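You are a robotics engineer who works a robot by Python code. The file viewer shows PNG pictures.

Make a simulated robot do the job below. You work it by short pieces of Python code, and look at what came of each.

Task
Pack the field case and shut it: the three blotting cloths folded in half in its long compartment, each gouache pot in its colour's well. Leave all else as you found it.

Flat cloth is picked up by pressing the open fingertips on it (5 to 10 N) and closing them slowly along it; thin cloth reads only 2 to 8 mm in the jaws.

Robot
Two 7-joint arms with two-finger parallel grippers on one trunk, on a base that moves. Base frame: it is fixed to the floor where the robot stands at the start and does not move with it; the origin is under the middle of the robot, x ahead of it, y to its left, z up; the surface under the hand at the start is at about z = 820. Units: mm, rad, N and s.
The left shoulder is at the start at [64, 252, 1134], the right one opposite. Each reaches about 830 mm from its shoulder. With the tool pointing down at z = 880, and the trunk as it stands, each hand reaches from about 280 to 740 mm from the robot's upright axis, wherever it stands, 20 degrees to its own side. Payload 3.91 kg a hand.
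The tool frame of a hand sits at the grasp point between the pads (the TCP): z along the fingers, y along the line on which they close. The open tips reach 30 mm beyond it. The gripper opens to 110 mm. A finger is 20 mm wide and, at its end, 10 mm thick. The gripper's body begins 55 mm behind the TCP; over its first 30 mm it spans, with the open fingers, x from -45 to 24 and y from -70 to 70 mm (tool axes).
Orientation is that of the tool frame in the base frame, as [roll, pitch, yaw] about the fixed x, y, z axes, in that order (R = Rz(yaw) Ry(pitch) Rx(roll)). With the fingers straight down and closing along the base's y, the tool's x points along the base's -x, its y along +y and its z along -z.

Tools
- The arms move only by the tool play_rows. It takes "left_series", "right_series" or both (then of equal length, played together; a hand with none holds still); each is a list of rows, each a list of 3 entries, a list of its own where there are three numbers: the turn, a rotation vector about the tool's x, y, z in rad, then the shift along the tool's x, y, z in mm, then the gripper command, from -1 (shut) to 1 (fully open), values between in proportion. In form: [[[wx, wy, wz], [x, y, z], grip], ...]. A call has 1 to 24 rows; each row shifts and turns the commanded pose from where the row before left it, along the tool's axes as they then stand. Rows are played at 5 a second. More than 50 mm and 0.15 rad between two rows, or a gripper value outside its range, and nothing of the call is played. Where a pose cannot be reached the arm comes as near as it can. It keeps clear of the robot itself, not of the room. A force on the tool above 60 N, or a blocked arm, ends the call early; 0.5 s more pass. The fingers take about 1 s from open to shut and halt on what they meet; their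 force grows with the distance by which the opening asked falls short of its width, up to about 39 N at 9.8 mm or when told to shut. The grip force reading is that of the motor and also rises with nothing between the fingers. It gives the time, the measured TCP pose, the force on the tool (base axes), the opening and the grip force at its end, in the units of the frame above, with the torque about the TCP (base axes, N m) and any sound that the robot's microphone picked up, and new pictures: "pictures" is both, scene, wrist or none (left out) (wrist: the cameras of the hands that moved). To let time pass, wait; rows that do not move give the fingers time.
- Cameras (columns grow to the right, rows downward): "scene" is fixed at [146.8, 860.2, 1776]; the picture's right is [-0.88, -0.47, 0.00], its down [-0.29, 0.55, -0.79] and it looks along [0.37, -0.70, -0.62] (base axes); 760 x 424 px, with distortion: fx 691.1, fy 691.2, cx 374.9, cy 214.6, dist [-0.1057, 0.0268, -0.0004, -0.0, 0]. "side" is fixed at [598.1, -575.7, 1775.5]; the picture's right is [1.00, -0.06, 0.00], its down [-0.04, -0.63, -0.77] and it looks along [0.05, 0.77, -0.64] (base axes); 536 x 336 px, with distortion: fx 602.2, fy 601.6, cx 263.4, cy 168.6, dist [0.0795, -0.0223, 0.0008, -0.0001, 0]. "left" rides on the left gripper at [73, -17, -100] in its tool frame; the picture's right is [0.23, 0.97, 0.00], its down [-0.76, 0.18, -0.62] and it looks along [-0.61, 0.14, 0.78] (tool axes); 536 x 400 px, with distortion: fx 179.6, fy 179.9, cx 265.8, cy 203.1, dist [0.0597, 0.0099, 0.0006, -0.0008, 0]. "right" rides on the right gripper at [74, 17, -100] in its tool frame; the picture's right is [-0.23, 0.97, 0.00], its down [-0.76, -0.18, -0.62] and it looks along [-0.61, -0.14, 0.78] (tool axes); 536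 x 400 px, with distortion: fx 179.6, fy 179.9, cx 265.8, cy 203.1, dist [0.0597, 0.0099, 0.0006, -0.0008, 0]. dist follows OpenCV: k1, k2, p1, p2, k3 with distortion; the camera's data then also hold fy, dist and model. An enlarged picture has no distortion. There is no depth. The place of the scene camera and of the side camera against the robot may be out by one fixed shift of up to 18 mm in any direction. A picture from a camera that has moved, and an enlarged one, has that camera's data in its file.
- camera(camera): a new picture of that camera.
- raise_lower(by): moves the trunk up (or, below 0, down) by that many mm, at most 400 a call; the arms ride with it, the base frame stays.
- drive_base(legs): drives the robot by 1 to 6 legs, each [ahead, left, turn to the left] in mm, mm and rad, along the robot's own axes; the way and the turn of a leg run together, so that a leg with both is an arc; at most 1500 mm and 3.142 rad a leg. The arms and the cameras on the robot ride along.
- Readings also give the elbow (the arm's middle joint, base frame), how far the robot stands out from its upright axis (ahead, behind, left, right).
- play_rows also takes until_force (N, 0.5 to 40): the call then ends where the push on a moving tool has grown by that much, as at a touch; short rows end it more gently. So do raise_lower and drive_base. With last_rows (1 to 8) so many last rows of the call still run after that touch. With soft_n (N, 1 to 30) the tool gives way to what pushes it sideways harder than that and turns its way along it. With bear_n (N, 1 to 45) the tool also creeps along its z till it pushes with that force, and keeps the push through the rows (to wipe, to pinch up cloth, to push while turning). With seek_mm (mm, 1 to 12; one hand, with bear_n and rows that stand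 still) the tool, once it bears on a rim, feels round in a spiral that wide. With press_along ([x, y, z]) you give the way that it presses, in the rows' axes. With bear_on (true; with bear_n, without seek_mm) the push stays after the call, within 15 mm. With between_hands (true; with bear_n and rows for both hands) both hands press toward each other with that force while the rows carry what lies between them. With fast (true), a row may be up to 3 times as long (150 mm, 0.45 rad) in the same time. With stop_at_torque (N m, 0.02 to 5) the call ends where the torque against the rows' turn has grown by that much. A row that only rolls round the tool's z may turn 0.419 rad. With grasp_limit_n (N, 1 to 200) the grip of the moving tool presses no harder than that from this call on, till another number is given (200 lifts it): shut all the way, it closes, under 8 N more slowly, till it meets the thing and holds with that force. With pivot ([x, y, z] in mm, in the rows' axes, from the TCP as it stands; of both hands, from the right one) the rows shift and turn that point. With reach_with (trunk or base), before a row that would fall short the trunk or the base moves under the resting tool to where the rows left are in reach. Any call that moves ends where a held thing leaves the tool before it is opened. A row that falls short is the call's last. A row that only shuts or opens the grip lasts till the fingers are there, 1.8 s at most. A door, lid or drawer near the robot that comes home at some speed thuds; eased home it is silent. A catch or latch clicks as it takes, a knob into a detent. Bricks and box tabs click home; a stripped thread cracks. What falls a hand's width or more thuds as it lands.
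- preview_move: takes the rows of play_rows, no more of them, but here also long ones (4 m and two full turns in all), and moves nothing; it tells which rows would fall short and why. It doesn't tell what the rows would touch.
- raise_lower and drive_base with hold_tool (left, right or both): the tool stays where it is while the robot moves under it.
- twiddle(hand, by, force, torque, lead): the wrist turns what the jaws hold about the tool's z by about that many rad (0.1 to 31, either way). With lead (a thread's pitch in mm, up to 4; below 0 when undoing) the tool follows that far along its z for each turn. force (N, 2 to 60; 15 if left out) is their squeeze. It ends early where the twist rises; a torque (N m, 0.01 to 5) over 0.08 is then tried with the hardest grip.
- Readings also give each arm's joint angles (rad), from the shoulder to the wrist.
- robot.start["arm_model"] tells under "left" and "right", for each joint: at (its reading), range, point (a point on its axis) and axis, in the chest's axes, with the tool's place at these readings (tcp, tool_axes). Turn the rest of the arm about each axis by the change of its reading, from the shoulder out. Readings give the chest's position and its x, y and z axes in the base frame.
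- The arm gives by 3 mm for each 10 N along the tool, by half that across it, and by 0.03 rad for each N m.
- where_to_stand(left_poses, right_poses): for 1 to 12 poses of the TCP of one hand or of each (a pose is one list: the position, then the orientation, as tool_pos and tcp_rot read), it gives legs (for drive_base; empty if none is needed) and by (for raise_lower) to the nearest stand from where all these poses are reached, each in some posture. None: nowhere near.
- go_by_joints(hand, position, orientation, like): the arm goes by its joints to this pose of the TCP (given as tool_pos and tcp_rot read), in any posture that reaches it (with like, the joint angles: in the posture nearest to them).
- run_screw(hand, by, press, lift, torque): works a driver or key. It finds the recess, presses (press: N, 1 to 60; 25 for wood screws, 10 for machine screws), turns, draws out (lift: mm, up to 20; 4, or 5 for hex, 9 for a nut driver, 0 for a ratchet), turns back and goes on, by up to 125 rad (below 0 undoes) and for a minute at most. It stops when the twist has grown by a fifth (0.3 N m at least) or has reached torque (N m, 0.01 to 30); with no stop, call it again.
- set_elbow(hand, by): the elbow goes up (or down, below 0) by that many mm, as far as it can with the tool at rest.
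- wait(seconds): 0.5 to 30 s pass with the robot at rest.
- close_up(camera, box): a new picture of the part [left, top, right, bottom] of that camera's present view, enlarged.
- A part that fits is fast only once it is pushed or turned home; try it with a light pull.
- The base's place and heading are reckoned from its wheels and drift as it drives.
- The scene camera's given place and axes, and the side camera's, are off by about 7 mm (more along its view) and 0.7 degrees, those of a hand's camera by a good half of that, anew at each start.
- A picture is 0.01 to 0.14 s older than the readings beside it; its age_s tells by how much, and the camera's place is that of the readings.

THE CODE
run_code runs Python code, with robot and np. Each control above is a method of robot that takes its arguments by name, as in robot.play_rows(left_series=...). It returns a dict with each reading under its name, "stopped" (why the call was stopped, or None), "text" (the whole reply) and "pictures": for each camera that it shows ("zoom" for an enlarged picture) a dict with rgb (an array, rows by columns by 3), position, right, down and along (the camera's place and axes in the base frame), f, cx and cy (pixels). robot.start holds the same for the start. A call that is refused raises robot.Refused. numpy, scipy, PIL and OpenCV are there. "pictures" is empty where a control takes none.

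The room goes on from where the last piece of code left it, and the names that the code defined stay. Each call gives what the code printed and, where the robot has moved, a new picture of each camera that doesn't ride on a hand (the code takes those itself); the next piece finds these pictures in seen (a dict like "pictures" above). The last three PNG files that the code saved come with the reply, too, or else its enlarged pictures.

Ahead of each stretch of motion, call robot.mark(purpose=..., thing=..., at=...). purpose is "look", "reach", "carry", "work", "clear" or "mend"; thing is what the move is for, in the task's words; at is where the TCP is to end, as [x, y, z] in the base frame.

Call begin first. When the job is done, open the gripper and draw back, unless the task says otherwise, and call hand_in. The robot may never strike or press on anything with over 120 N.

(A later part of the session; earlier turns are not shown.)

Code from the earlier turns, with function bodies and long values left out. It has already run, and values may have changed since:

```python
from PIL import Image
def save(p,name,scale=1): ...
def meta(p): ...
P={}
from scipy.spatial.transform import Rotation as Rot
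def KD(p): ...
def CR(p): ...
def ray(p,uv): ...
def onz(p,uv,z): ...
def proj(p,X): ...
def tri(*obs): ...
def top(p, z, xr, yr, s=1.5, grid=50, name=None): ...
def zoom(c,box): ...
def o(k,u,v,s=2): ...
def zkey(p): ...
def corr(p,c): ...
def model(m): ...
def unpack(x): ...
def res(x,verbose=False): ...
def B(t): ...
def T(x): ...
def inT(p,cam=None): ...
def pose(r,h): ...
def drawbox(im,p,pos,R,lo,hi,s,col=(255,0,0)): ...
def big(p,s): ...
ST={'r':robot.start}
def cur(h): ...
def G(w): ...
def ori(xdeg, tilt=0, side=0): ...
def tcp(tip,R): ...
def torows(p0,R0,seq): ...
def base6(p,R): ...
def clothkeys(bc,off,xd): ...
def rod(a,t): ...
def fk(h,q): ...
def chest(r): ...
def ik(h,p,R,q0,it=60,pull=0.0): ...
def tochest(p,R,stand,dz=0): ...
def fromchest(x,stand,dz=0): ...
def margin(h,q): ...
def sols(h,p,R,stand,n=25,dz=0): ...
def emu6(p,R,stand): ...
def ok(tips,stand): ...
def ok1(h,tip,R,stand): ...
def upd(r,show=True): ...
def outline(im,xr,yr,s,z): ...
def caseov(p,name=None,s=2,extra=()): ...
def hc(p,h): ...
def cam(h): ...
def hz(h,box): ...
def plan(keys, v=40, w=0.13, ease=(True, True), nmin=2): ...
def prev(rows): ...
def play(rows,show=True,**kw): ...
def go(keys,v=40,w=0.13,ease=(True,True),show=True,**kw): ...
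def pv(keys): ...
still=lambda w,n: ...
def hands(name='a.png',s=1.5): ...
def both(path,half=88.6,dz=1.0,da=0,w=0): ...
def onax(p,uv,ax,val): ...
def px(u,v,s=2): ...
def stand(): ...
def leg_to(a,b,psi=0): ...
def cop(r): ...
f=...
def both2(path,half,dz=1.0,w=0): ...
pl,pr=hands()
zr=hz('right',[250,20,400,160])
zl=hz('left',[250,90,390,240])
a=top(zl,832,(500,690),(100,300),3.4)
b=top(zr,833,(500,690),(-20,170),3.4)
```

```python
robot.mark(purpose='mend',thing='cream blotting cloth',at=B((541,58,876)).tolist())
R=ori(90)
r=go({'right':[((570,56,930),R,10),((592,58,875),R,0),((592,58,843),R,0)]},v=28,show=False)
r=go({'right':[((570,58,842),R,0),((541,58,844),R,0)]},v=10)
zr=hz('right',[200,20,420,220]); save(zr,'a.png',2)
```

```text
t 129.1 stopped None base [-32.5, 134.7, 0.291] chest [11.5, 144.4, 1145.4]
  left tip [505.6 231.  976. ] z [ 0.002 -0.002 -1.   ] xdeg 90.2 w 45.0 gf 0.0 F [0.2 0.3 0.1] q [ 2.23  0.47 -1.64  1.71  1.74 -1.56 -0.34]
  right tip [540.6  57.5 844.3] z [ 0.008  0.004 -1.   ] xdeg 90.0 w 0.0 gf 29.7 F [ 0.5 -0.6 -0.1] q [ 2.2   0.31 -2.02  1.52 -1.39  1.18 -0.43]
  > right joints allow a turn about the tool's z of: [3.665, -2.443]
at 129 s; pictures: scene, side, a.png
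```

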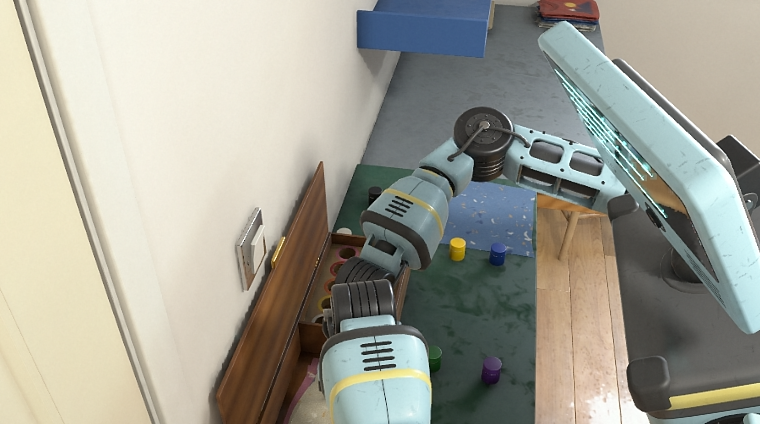

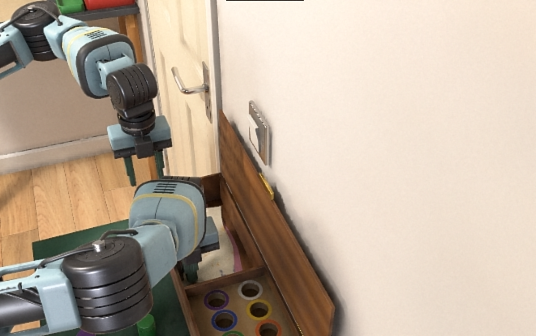

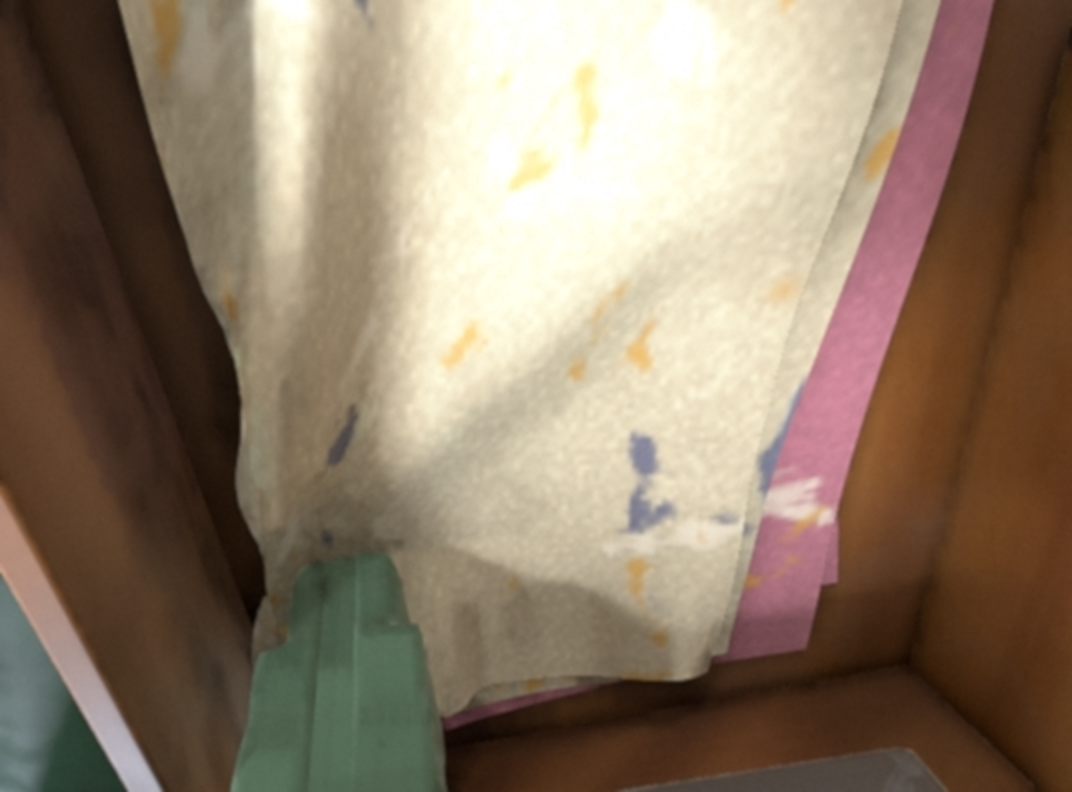

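```python
robot.mark(purpose='clear',thing='cream blotting cloth',at=B((495,52,1005)).tolist())
r=go({'right':[((545,57,880),R,0),((541,55,930),R,25),((500,52,975),R,46)]},v=28)
zr=hz('right',[250,20,400,160]); save(zr,'a.png',1.5)
zs=inT(zoom('scene',[480,150,700,330]),'scene'); save(zs,'b.png',1.5)
save(zoom('side',[150,185,270,300]),'c.png',2)
```

```text
t 131.0 stopped None base [-32.5, 134.7, 0.291] chest [11.1, 144.5, 1146.8]
  left tip [505.6 230.9 975.8] z [ 0.002 -0.002 -1.   ] xdeg 90.2 w 45.0 gf 0.1 F [0.4 0.3 0.2] q [ 2.23  0.47 -1.65  1.71  1.74 -1.56 -0.34]
  right tip [500.3  53.1 975.1] z [-0.006 -0.003 -1.   ] xdeg 90.0 w 46.0 gf 0.0 F [ 0.2  0.1 -0.1] q [ 2.42  0.4  -1.9   1.7  -1.23  1.37 -0.36]
  > right joints allow a turn about the tool's z of: [3.665, -2.618]
at 131 s; pictures: scene, side, a.png, b.png, c.png
```

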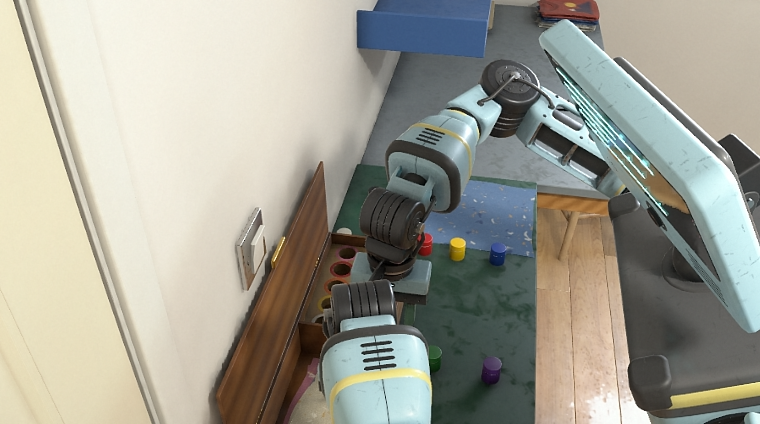

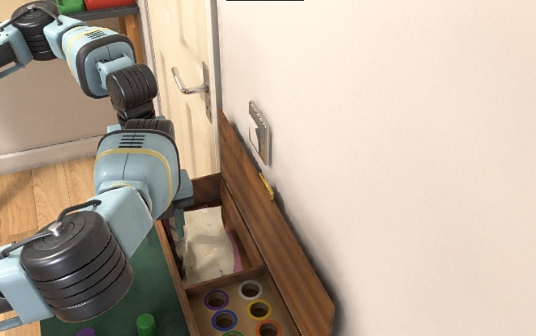

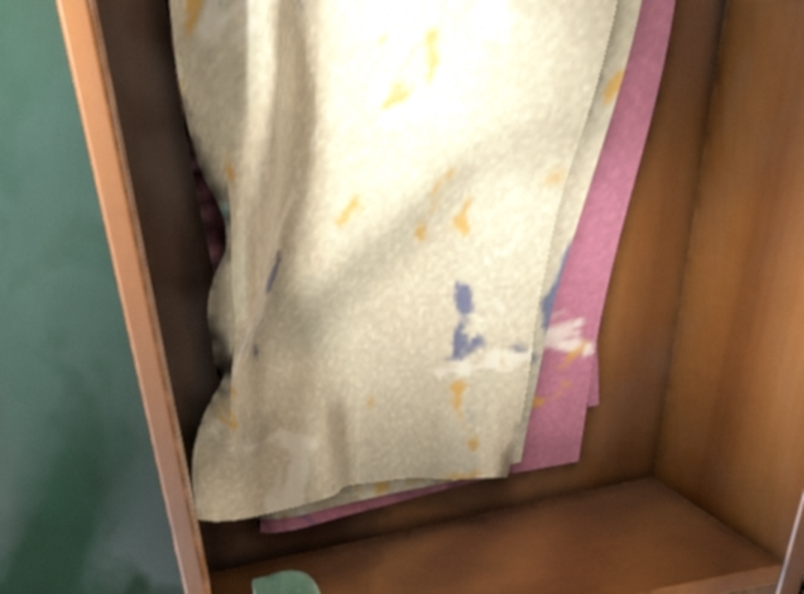

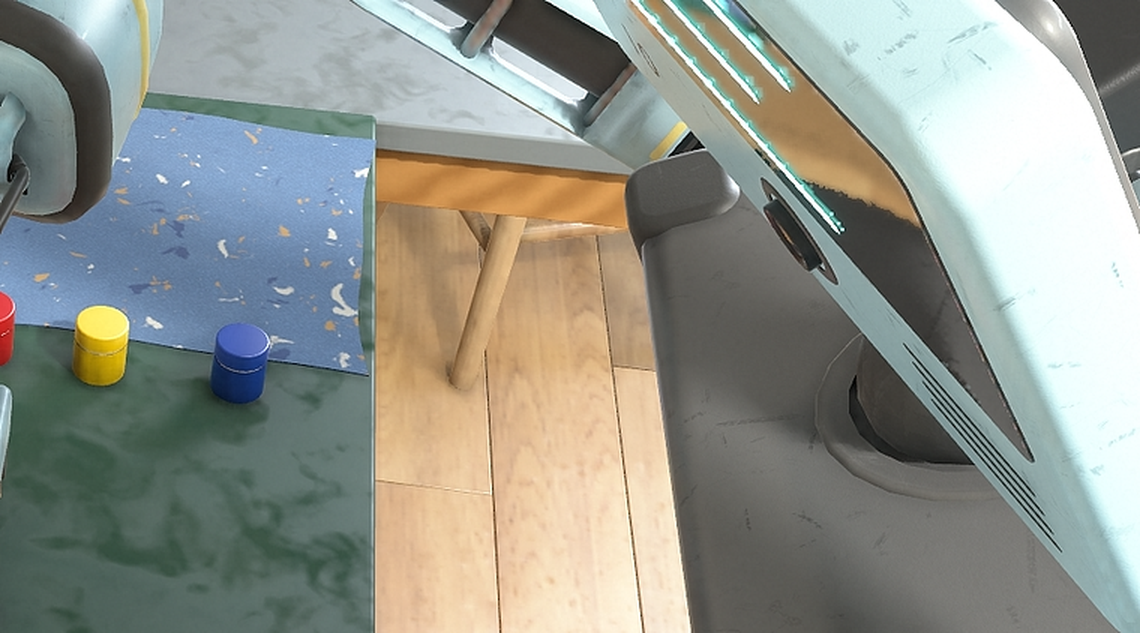

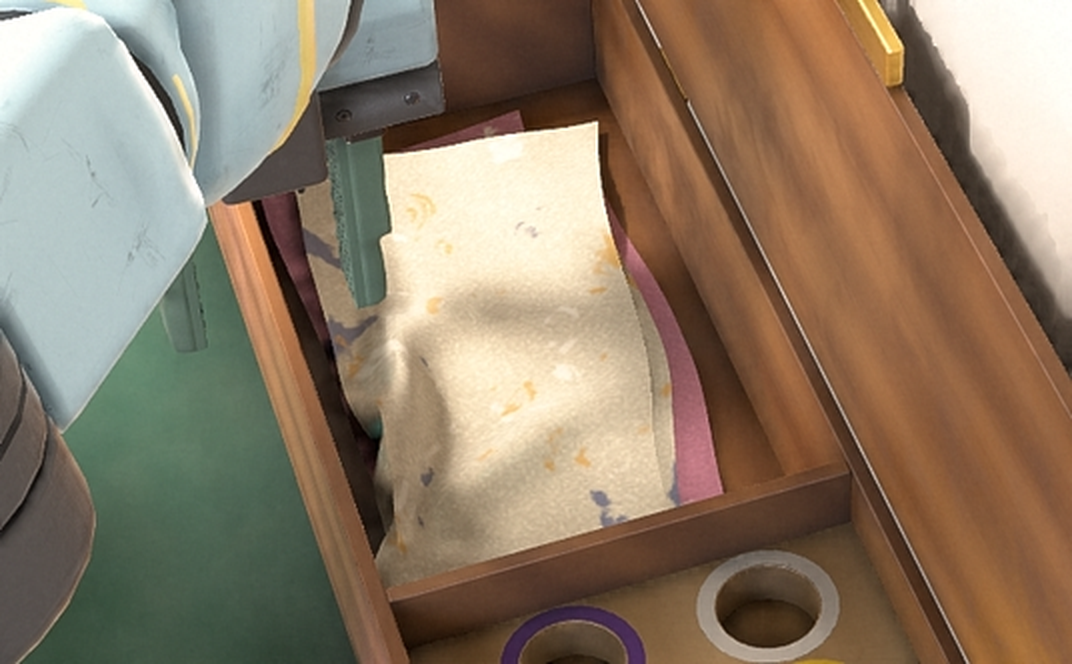

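```python
ps=inT(P['scene'],'scene')
for uv in[(357,11),(357,47)]: print('shelf',np.round(onax(ps,uv,0,692)))
pr_=inT(P['right'],'right')
for u1,u2 in[((400,53),None)]: print('grey at wall',np.round(onax(ps,u1,0,692)))
for uv in[(378,124),(378,148),(378,200)]: print([np.round(onax(zs,px(*uv,1.5),1,b)) for b in(-620,-650,-700)])
print('stool foot',np.round(onz(zs,px(462,388,1.5),0)))
def pv_emu(keys,st):
    # preview as if the base stood at st
    s0=stand(); dR=Rot.from_euler('z',s0[2]-st[2]).as_matrix()
    k={h:[(dR@(np.array(t,float)-np.array([st[0],st[1],0]))+np.array([s0[0],s0[1],0]),dR@Q,w_) for t,Q,w_ in K] for h,K in keys.items()}
    return pv(k)
for st in[(8,-345,-0.15),(8,-345,0),(8,-320,-0.2)]:
    print(st,pv_emu(both([(440,-450,945,0),(381,-469,875,0),(381,-469,820,0),(381,-469,930,0),(405,-465,988,5),(450,-440,1020,13)]),st))
```

```text
shelf [ 692. -618. 1215.]
shelf [ 692. -612. 1134.]
grey at wall [  692. -1253.   828.]
[array([ 253., -620.,  812.]), array([ 250., -650.,  791.]), array([ 246., -700.,  757.])]
[array([ 250., -620.,  791.]), array([ 247., -650.,  770.]), array([ 243., -700.,  735.])]
[array([ 244., -620.,  746.]), array([ 241., -650.,  724.]), array([ 236., -700.,  687.])]
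stool foot [   48. -1297.     0.]
(8, -345, -0.15) every row is in reach
(8, -345, 0) every row is in reach
(8, -320, -0.2) every row is in reach
at 131 s; pictures: scene, side
```

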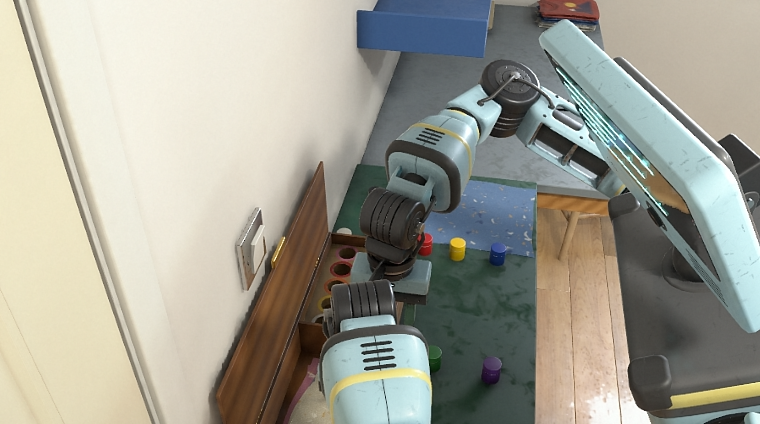

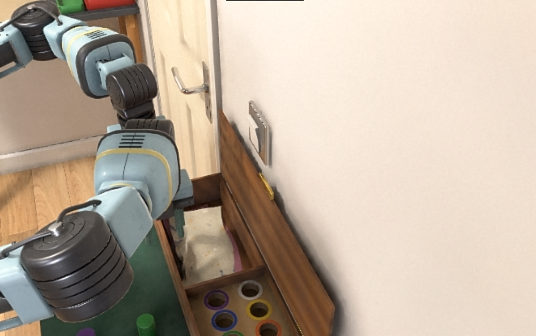

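```python
zs2=inT(zoom('scene',[340,0,540,112]),'scene'); save(zs2,'a.png',1.5)
for uv in[(486,57),(488,18),(494,0)]: print(np.round(onax(ps,uv,1,-615)),np.round(onz(ps,uv,1134)),np.round(onz(ps,uv,1215)))
im=big(P['right'],2); 
for uv in[(35/2,558/2),(178/2,604/2),(0,575/2),(0,700/2)]: print('r',np.round(onax(pr_,uv,1,-615)))
```

```text
[ 408. -615. 1134.] [ 408. -615. 1134.] [ 405. -440. 1215.]
[ 411. -615. 1223.] [ 416. -837. 1134.] [ 412. -634. 1215.]
[ 403. -615. 1262.] [ 407. -962. 1134.] [ 404. -743. 1215.]
r [ 410. -615. 1128.]
r [ 519. -615. 1129.]
r [ 405. -615. 1143.]
r [ 466. -615. 1207.]
at 131 s; pictures: a.png
```

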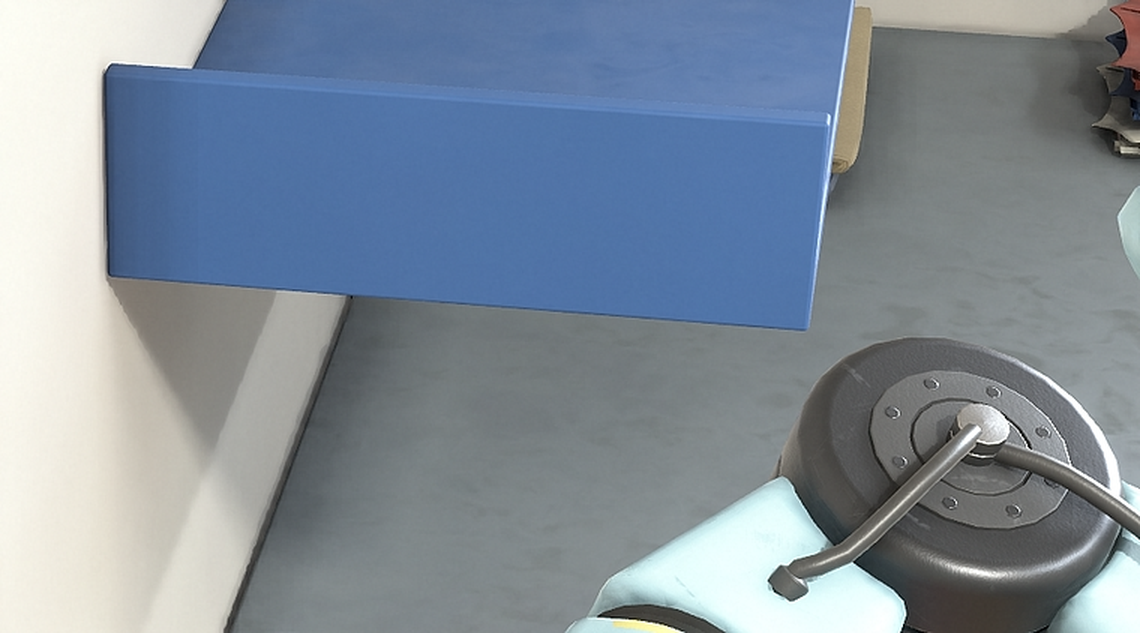

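```python
def both2(path,half,dz=1.0,w=0,da=0):
    out={}
    for h,s in(('left',1),('right',-1)):
        out[h]=[]
        for k in path:
            a,b,z,t,y=k[:5]; Rz=Rot.from_euler('z',y,degrees=True).as_matrix()
            out[h].append((np.array([a,b,z+s*dz])+Rz@np.array([s*da,s*half,0]),Rz@ori(90,t),w if len(k)==5 else k[5]))
    return out
def boxd(P_,lo,hi): return np.linalg.norm(np.maximum(np.maximum(np.array(lo)-P_,P_-np.array(hi)),0),axis=-1)
def shelfclear(h,q,st):
    p,R,pts,_=fk(h,q); pts=fromchest(pts,st); out=[]
    for A_,B_,rad in[(pts[1],pts[3],65),(pts[3],pts[5]+(pts[3]-pts[5])*.2,68),(pts[5],pts[5],58),(pts[5],fromchest(p,st),45)]:
        out.append(boxd(np.linspace(A_,B_,15),(405,-1600,1128),(700,-613,1224)).min()-rad)
    return round(min(out)),np.round(pts[3])
def track(h,K,st,q0):
    q=np.array(q0); o=[]
    for t,Q,w_ in K:
        q,e=ik(h,*tochest(tcp(t,Q),Q,st),q); o.append((shelfclear(h,q,st),round(e,3),np.round(q,2)))
    return o
pathB=[(385,-455,915,0,-12),(381,-468,870,0,0),(381,-468,820,0,0),(376,-469,860,1,0),(358,-469,925,7,0),(348,-462,980,10,-8),(351,-404,1020,13,-34.4)]
for st in[(-20,-150,-0.6),(-10,-190,-0.55)]:
    K=both2(pathB,88); print(st,pv_emu(K,st))
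    for x in track('right',K['right'],st,ST['r']['right_joint angles']): print('  ',x)
    for x in track('left',K['left'],st,ST['r']['left_joint angles']): print('  L',x[2])
```

```text
(-20, -150, -0.6) every row is in reach
   ((23, array([  87., -654., 1200.])), np.float64(0.0), array([ 2.28,  0.4 , -1.92,  1.55, -1.34,  1.33, -0.88]))
   ((15, array([  99., -650., 1170.])), np.float64(0.0), array([ 2.19,  0.37, -1.93,  1.45, -1.39,  1.28, -1.15]))
   ((43, array([ 105., -647., 1144.])), np.float64(0.0), array([ 2.11,  0.35, -1.97,  1.41, -1.44,  1.21, -1.15]))
   ((23, array([  93., -655., 1167.])), np.float64(0.0), array([ 2.18,  0.39, -1.95,  1.48, -1.42,  1.25, -1.13]))
   ((35, array([  53., -676., 1203.])), np.float64(0.0), array([ 2.3 ,  0.52, -1.91,  1.68, -1.42,  1.24, -1.05]))
   ((69, array([  24., -681., 1234.])), np.float64(0.0), array([ 2.42,  0.59, -1.87,  1.82, -1.4 ,  1.28, -0.85]))
   ((146, array([  35., -653., 1284.])), np.float64(0.0), array([ 2.58,  0.5 , -1.85,  2.03, -1.38,  1.34, -0.09]))
  L [ 2.17  0.39 -1.72  1.76  1.67 -1.45  0.18]
  L [ 2.1   0.32 -1.77  1.75  1.59 -1.38  0.45]
  L [ 2.02  0.31 -1.83  1.72  1.51 -1.31  0.45]
  L [ 2.09  0.31 -1.79  1.76  1.56 -1.37  0.48]
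  L [ 2.22  0.26 -1.73  1.85  1.61 -1.48  0.6 ]
  L [ 2.32  0.29 -1.67  1.89  1.66 -1.55  0.47]
  L [ 2.37  0.52 -1.61  2.03  1.65 -1.54 -0.07]
(-10, -190, -0.55) every row is in reach
   ((23, array([ 110., -695., 1208.])), np.float64(0.0), array([ 2.31,  0.44, -1.93,  1.7 , -1.35,  1.31, -0.72]))
   ((15, array([ 120., -694., 1179.])), np.float64(0.0), array([ 2.22,  0.42, -1.95,  1.61, -1.41,  1.26, -0.98]))
   ((36, array([ 128., -691., 1152.])), np.float64(0.0), array([ 2.14,  0.4 , -2.  ,  1.58, -1.48,  1.18, -0.98]))
   ((23, array([ 115., -698., 1175.])), np.float64(0.0), array([ 2.21,  0.44, -1.97,  1.65, -1.45,  1.22, -0.96]))
   ((35, array([  76., -717., 1211.])), np.float64(0.0), array([ 2.34,  0.56, -1.92,  1.84, -1.45,  1.23, -0.89]))
   ((69, array([  50., -721., 1242.])), np.float64(0.0), array([ 2.46,  0.62, -1.88,  1.97, -1.42,  1.28, -0.68]))
   ((146, array([  70., -684., 1294.])), np.float64(0.0), array([ 2.61,  0.48, -1.84,  2.13, -1.36,  1.34,  0.06]))
  L [ 2.17  0.42 -1.72  1.87  1.66 -1.45  0.21]
  L [ 2.11  0.36 -1.77  1.87  1.58 -1.38  0.49]
  L [ 2.03  0.34 -1.84  1.84  1.48 -1.31  0.49]
  L [ 2.1   0.34 -1.79  1.88  1.54 -1.37  0.52]
  L [ 2.23  0.29 -1.73  1.97  1.6  -1.48  0.64]
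  L [ 2.33  0.32 -1.66  2.    1.67 -1.55  0.51]
  L [ 2.37  0.56 -1.59  2.13  1.66 -1.55 -0.05]
at 131 s; pictures: scene, side
```

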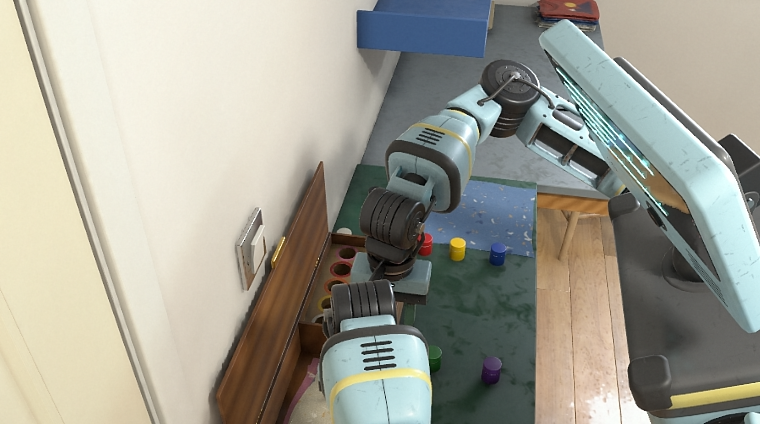

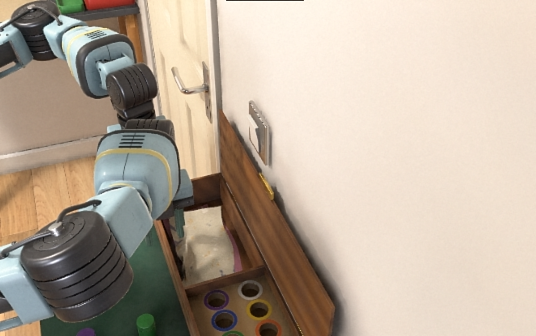

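```python
robot.mark(purpose='reach',thing='blue blotting cloth',at=B((386,-381,850)).tolist())
r=upd(robot.drive_base(legs=[leg_to(-15,-178,-0.57)])); print(stand())
K=both2([(385,-452,915,6,-14,46),(381,-468,858,4,0,46)],88,da=3)
for x in track('right',K['right'],stand(),r['right_joint angles']): print(x)
r=go(K,v=28,w=.11); print(shelfclear('right',np.array(r['right_joint angles']),stand()))
pl=cam('left');pr=cam('right')
a=top(pl,814,(230,540),(-520,-300),2.6); b=top(pr,815,(230,540),(-650,-430),2.6)
Image.fromarray(np.hstack([a,b])).save('a.png')
Image.fromarray(np.hstack([caseov(pl,s=1.5),caseov(pr,s=1.5)])).save('b.png')
```

```text
t 134.4 stopped None base [33.2, -174.9, -0.274] chest [77.6, -184.1, 1146.7]
  left tip [ 455.3 -362.7  976.4] z [ 0.    -0.003 -1.   ] xdeg 57.5 w 45.0 gf 0.1 F [0.1 0.3 0.2] q [ 2.23  0.47 -1.65  1.71  1.74 -1.56 -0.34]
  right tip [ 354.8 -509.4  975.2] z [-0.008  0.    -1.   ] xdeg 57.3 w 46.0 gf 0.0 F [ 0.5  0.3 -0.3] q [ 2.42  0.4  -1.9   1.7  -1.23  1.37 -0.36]
[ -18.37642884 -177.07217981   -0.565     ]
((48, array([  85., -689., 1211.])), np.float64(0.0), array([ 2.33,  0.47, -1.94,  1.77, -1.45,  1.23, -0.64]))
((30, array([ 100., -687., 1173.])), np.float64(0.0), array([ 2.2 ,  0.44, -1.97,  1.62, -1.47,  1.18, -0.99]))
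t 136.3 stopped None base [33.2, -175.2, -0.276] chest [77.7, -184.8, 1147.6]
  left tip [ 383.4 -381.3  858.2] z [ 0.068  0.002 -0.998] xdeg 90.0 w 45.0 gf 0.0 F [0.2 0.  0. ] q [ 2.07  0.33 -1.79  1.84  1.48 -1.4   0.52]
  right tip [ 377.2 -556.9  856.5] z [ 0.067  0.    -0.998] xdeg 90.2 w 46.0 gf 0.1 F [-0.2  0.1  0.3] q [ 2.19  0.44 -1.97  1.62 -1.48  1.18 -1.  ]
  > left joints allow a turn about the tool's z of: [3.491, -2.443] | right joints allow a turn about the tool's z of: [4.014, -1.92]
(34, array([ 100., -687., 1168.]))
at 136 s; pictures: scene, side, a.png, b.png
```

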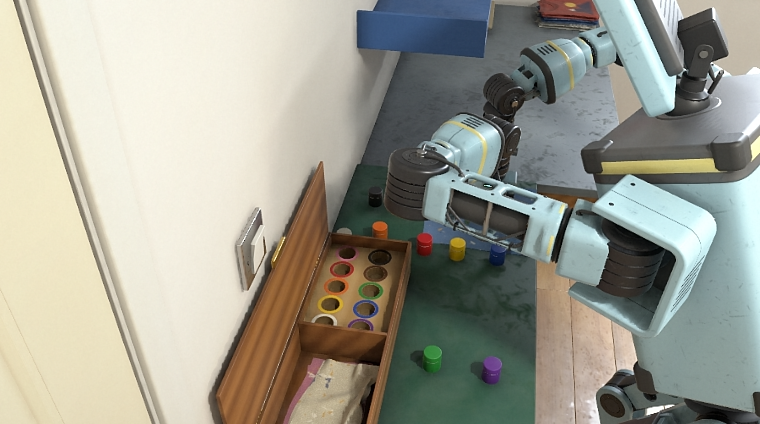

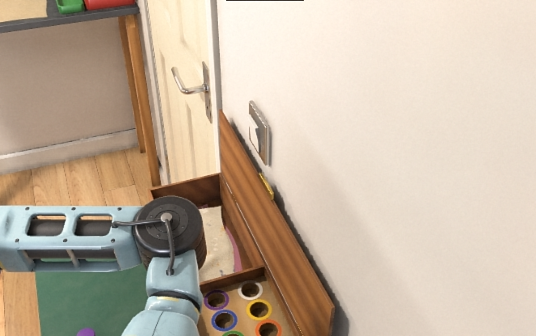

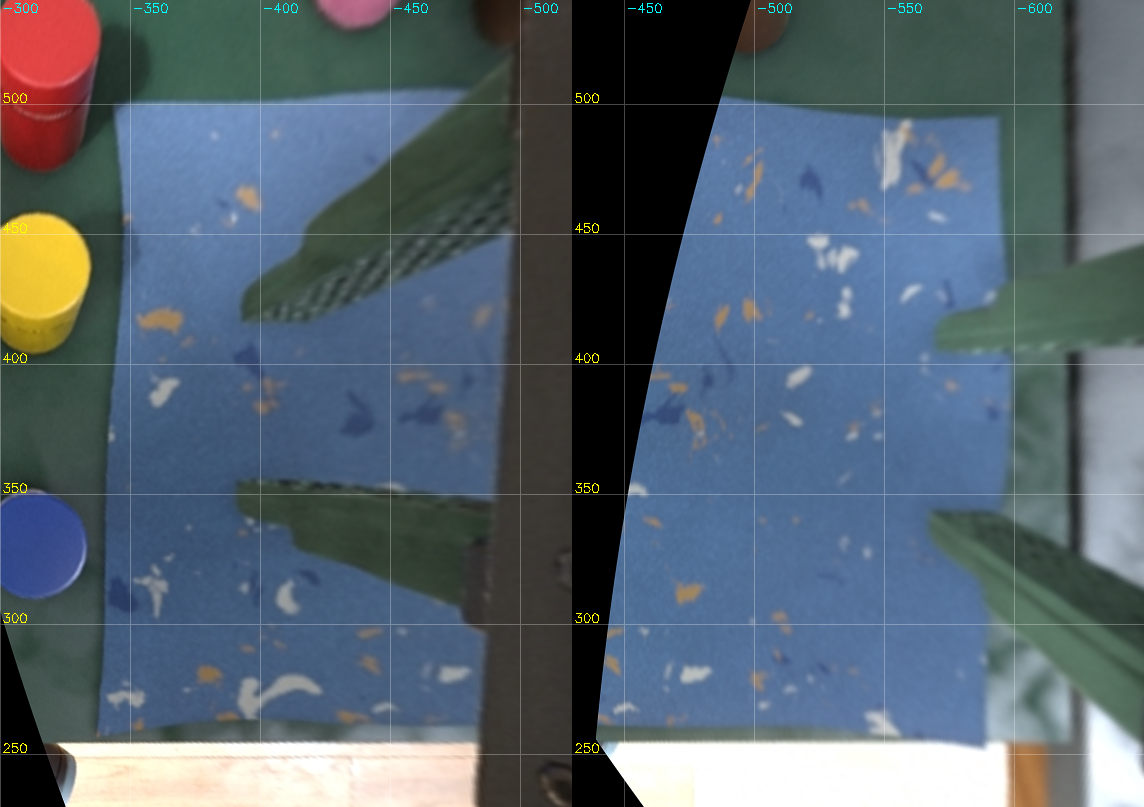

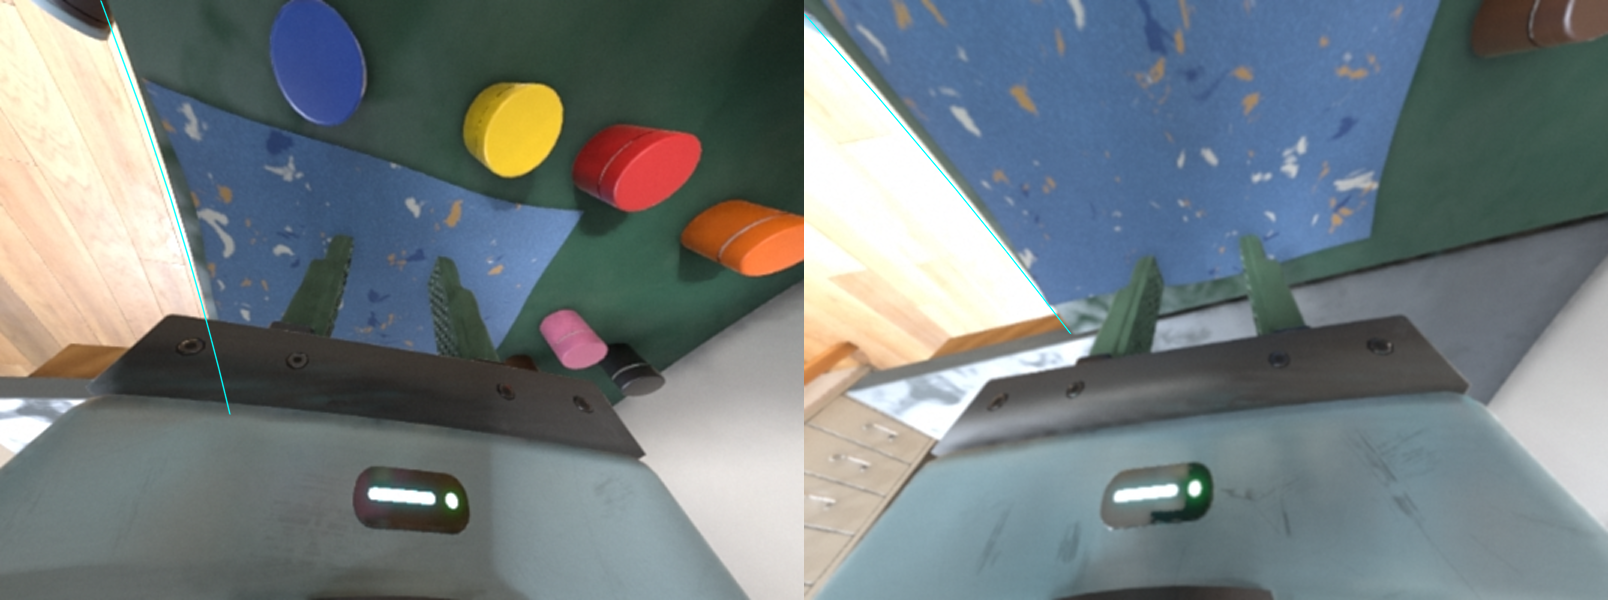

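```python
r=go({'left':[((392,-382,824),ori(89),45)],'right':[((377,-557,821.5),ori(89,-0.4),46)]},v=16,show=False)
pl0=cam('left');pr0=cam('right')
robot.mark(purpose='work',thing='blue blotting cloth',at=B((392,-382,850)).tolist())
cl=f((41,36,31,26,21,16,0,0))
r=play({'left':still(45,6)+cl,'right':still(46,6)+cl},bear_n=8)
pl=cam('left');pr=cam('right')
Image.fromarray(np.hstack([top(pl0,814,(240,520),(-440,-320),2.8),top(pl,814,(240,520),(-440,-320),2.8),top(pr0,815,(240,520),(-620,-490),2.8),top(pr,815,(240,520),(-620,-490),2.8)])).save('a.png')
```

```text
t 140.8 stopped None base [33.3, -175.2, -0.276] chest [77.0, -184.6, 1147.4]
  left tip [ 393.7 -382.   820.1] z [ 0.006 -0.009 -1.   ] xdeg 89.1 w 2.1 gf 28.8 F [ 3.5 -1.6  8.2] q [ 1.98  0.35 -1.8   1.76  1.46 -1.33  0.42]
  right tip [ 378.2 -556.5  816.8] z [-0.004 -0.003 -1.   ] xdeg 88.9 w 2.3 gf 25.2 F [-0.9 -0.1  8.1] q [ 2.11  0.38 -1.99  1.51 -1.47  1.19 -1.02]
  > left joints allow a turn about the tool's z of: [3.316, -2.618] | right joints allow a turn about the tool's z of: [4.014, -1.92]
at 141 s; pictures: scene, side, a.png
```

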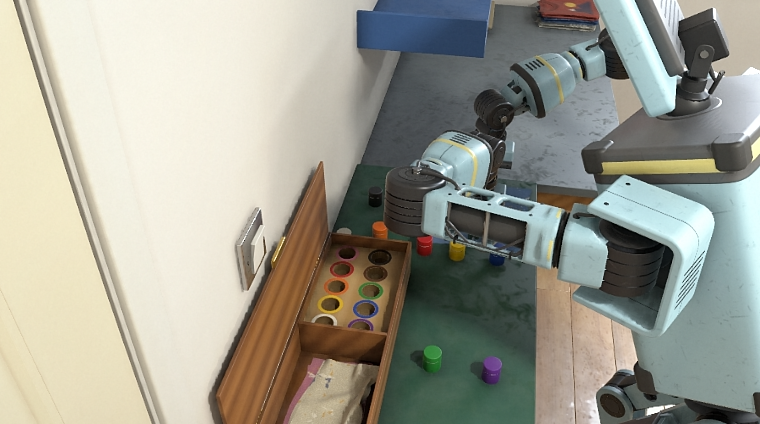

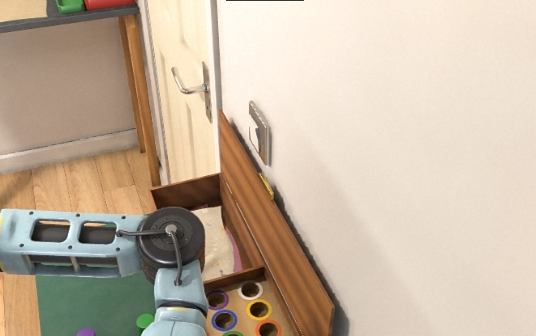

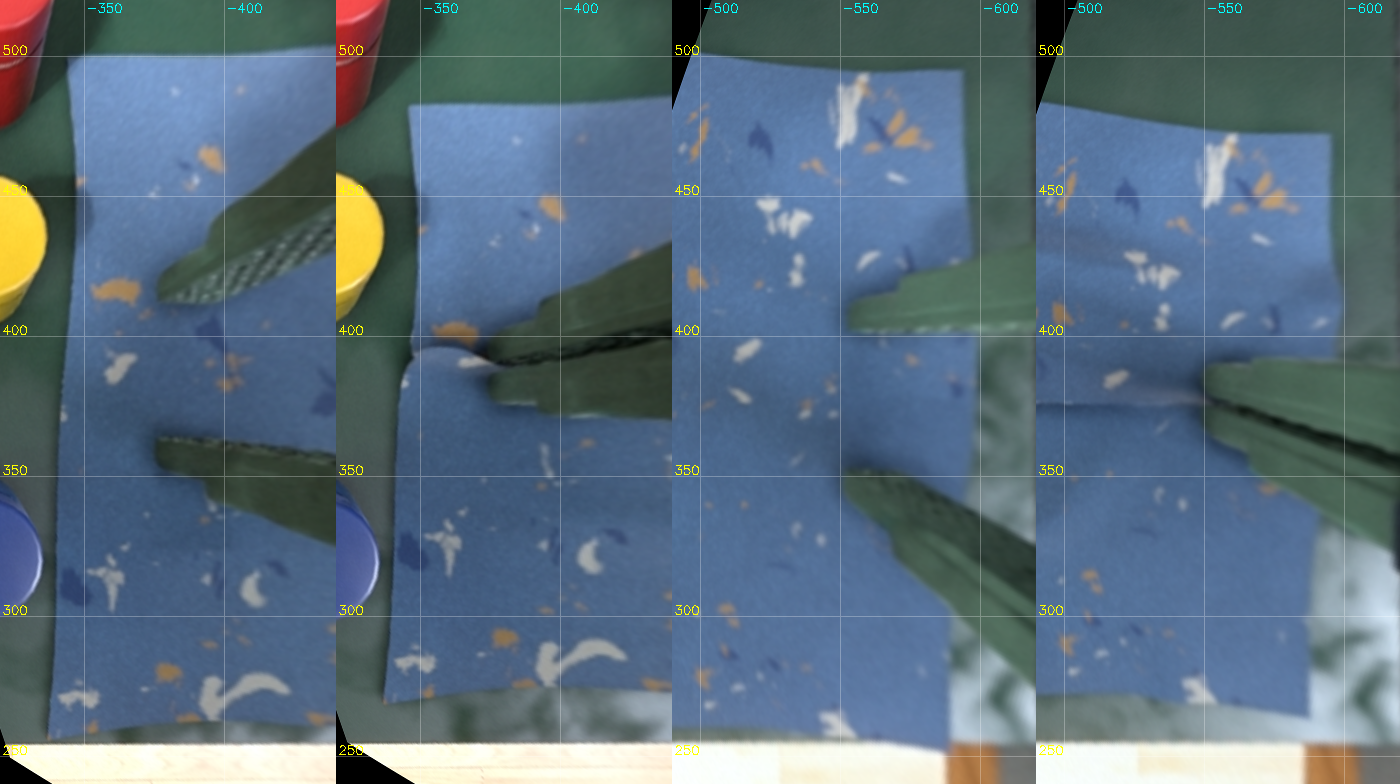

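```python
robot.mark(purpose='carry',thing='blue blotting cloth',at=B((554,230,890)).tolist())
s=stand(); c_=s[:2]+450*np.array([np.cos(s[2]),np.sin(s[2])])
K=both2([(378,-471,855,3,-5),(360,-473,920,9,-5),(348,-468,978,11,-10),(c_[0],c_[1],1024,13,np.degrees(s[2]))],87.6)
for x in track('right',K['right'],s,r['right_joint angles']): print(x[0])
r=go(K,v=24,w=.1)
pl,pr=hands()
```

```text
(32, array([  97., -689., 1171.]))
(45, array([  58., -707., 1207.]))
(73, array([  34., -710., 1238.]))
(124, array([  53., -678., 1284.]))
t 144.1 stopped None base [33.2, -175.2, -0.276] chest [77.8, -184.9, 1146.7]
  left tip [ 407.3 -346.  1021.7] z [ 0.185 -0.117 -0.976] xdeg 57.2 w 2.1 gf 28.7 F [ 0.2 -0.4  0. ] q [ 2.31  0.51 -1.56  2.03  1.63 -1.59 -0.06]
  right tip [ 313.7 -494.  1018.9] z [ 0.192 -0.113 -0.975] xdeg 57.6 w 2.1 gf 24.8 F [ 0.3  0.5 -0.3] q [ 2.55  0.51 -1.84  2.04 -1.4   1.34 -0.09]
  > left joints allow a turn about the tool's z of: [2.793, -2.967] | right joints allow a turn about the tool's z of: [3.142, -2.793]
at 144 s; pictures: scene, side, a.png
```

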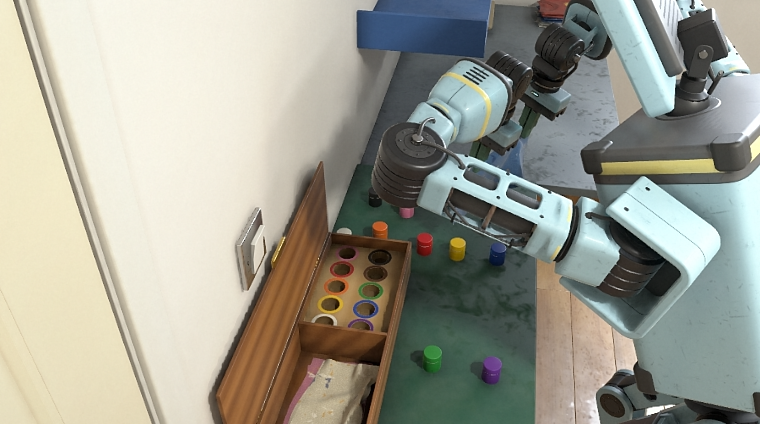

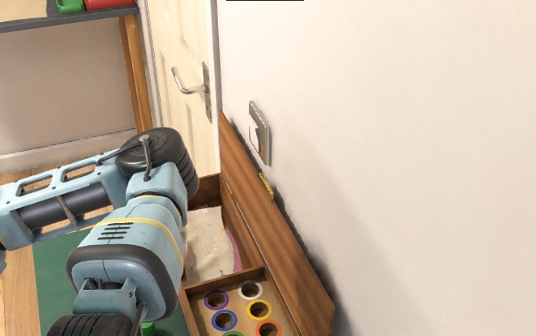

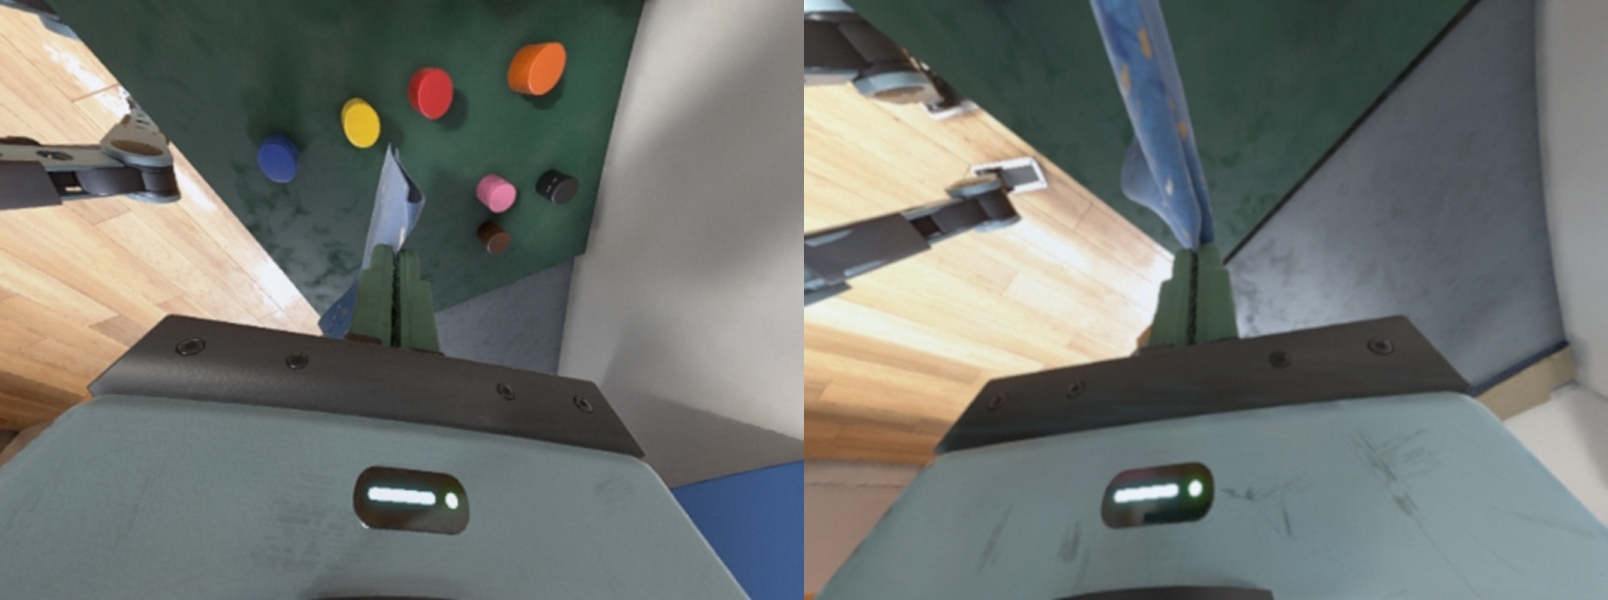

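```python
r=upd(robot.drive_base(legs=[leg_to(8,145,0)])); print(stand())
pl=cam('left');pr=cam('right')
Image.fromarray(np.hstack([top(pl,897,(480,700),(120,320),2.6),top(pr,897,(480,700),(-100,100),2.6)])).save('a.png')
save(zoom('side',[100,190,230,310]),'b.png',2)
```

```text
t 148.8 stopped None base [-28.0, 137.5, 0.29] chest [14.3, 152.9, 1146.6]
  left tip [ 462.1  224.9 1021.2] z [ 0.218  0.001 -0.976] xdeg 89.6 w 2.1 gf 28.6 F [ 0.5 -0.   0. ] q [ 2.31  0.51 -1.56  2.03  1.63 -1.59 -0.06]
  right tip [ 461.7   49.7 1018.6] z [ 0.224  0.008 -0.975] xdeg 89.9 w 2.1 gf 25.0 F [-0.2  0.2 -0.3] q [ 2.55  0.51 -1.84  2.05 -1.4   1.34 -0.09]
[ 1.26273614e+01  1.39752638e+02 -1.00000000e-03]
at 150 s; pictures: scene, side, a.png, b.png
```

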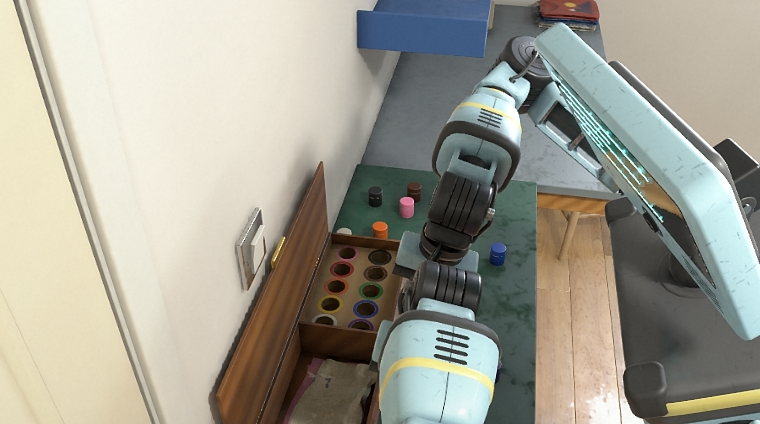

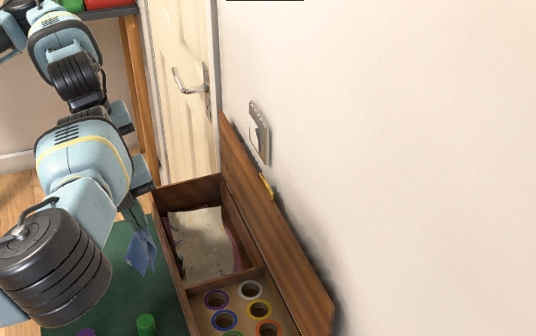

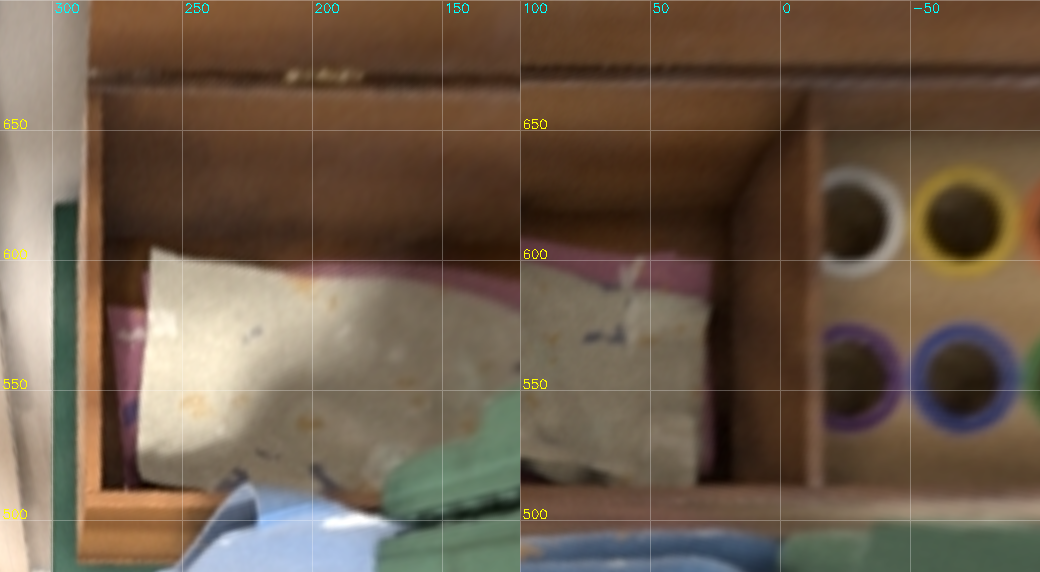

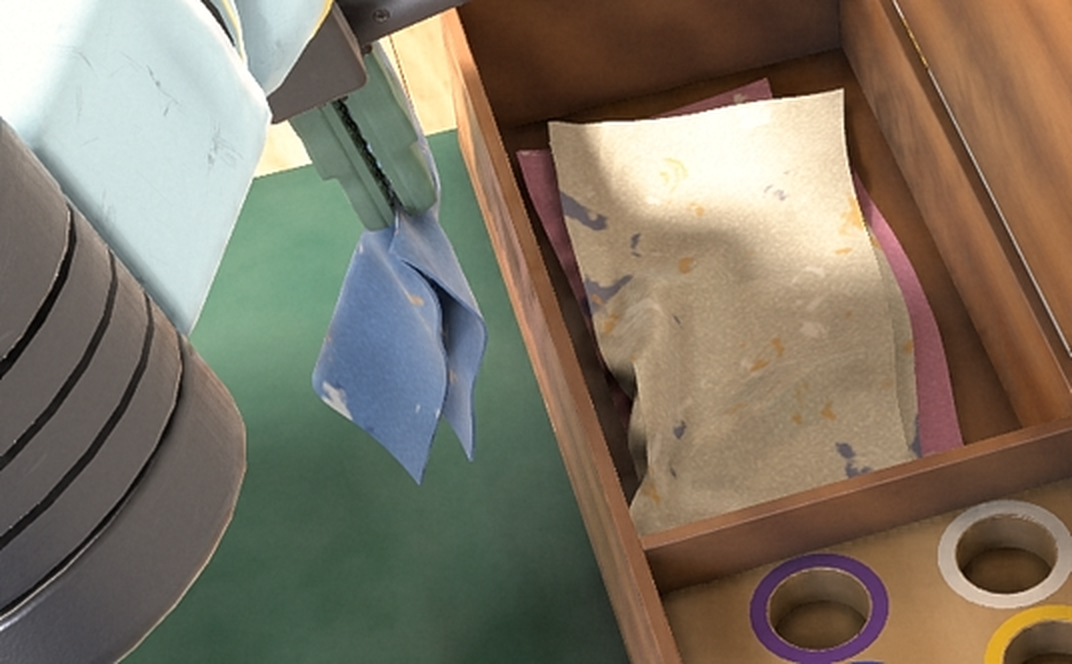

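```python
r=go(both([(525,136,1036,22),(598,136,1028,30),(638,136,998,34),(659,136,956,36)],half=87.6,da=0.5),v=24,show=False)
pl,pr=hands('c.png')
r=go(both([(645,136,942,33),(620,136,929,27),(592,136,908,19),(570,136,886,11),(553,136,863,5)],half=87.6,da=0.5),v=15)
pl,pr=hands()
a=top(pl,835,(500,700),(150,310),3.2); b=top(pr,836,(500,700),(-20,170),3.2)
Image.fromarray(np.hstack([a,b])).save('b.png')
```

```text
t 156.3 stopped None base [-28.2, 137.8, 0.29] chest [13.7, 153.5, 1147.6]
  left tip [553.4 223.4 864.8] z [ 0.088 -0.    -0.996] xdeg 89.9 w 2.1 gf 28.8 F [ 0.4 -0.3  0.1] q [ 2.01  0.4  -1.7   1.59  1.47 -1.4  -0.36]
  right tip [553.3  47.7 861.3] z [ 0.092  0.002 -0.996] xdeg 90.2 w 2.1 gf 24.5 F [ 0.6 -0.1 -0.1] q [ 2.19  0.38 -1.96  1.6  -1.52  1.2  -0.38]
  > left joints allow a turn about the tool's z of: [2.618, -3.316] | right joints allow a turn about the tool's z of: [3.316, -2.618]
at 156 s; pictures: scene, side, c.png, a.png, b.png
```

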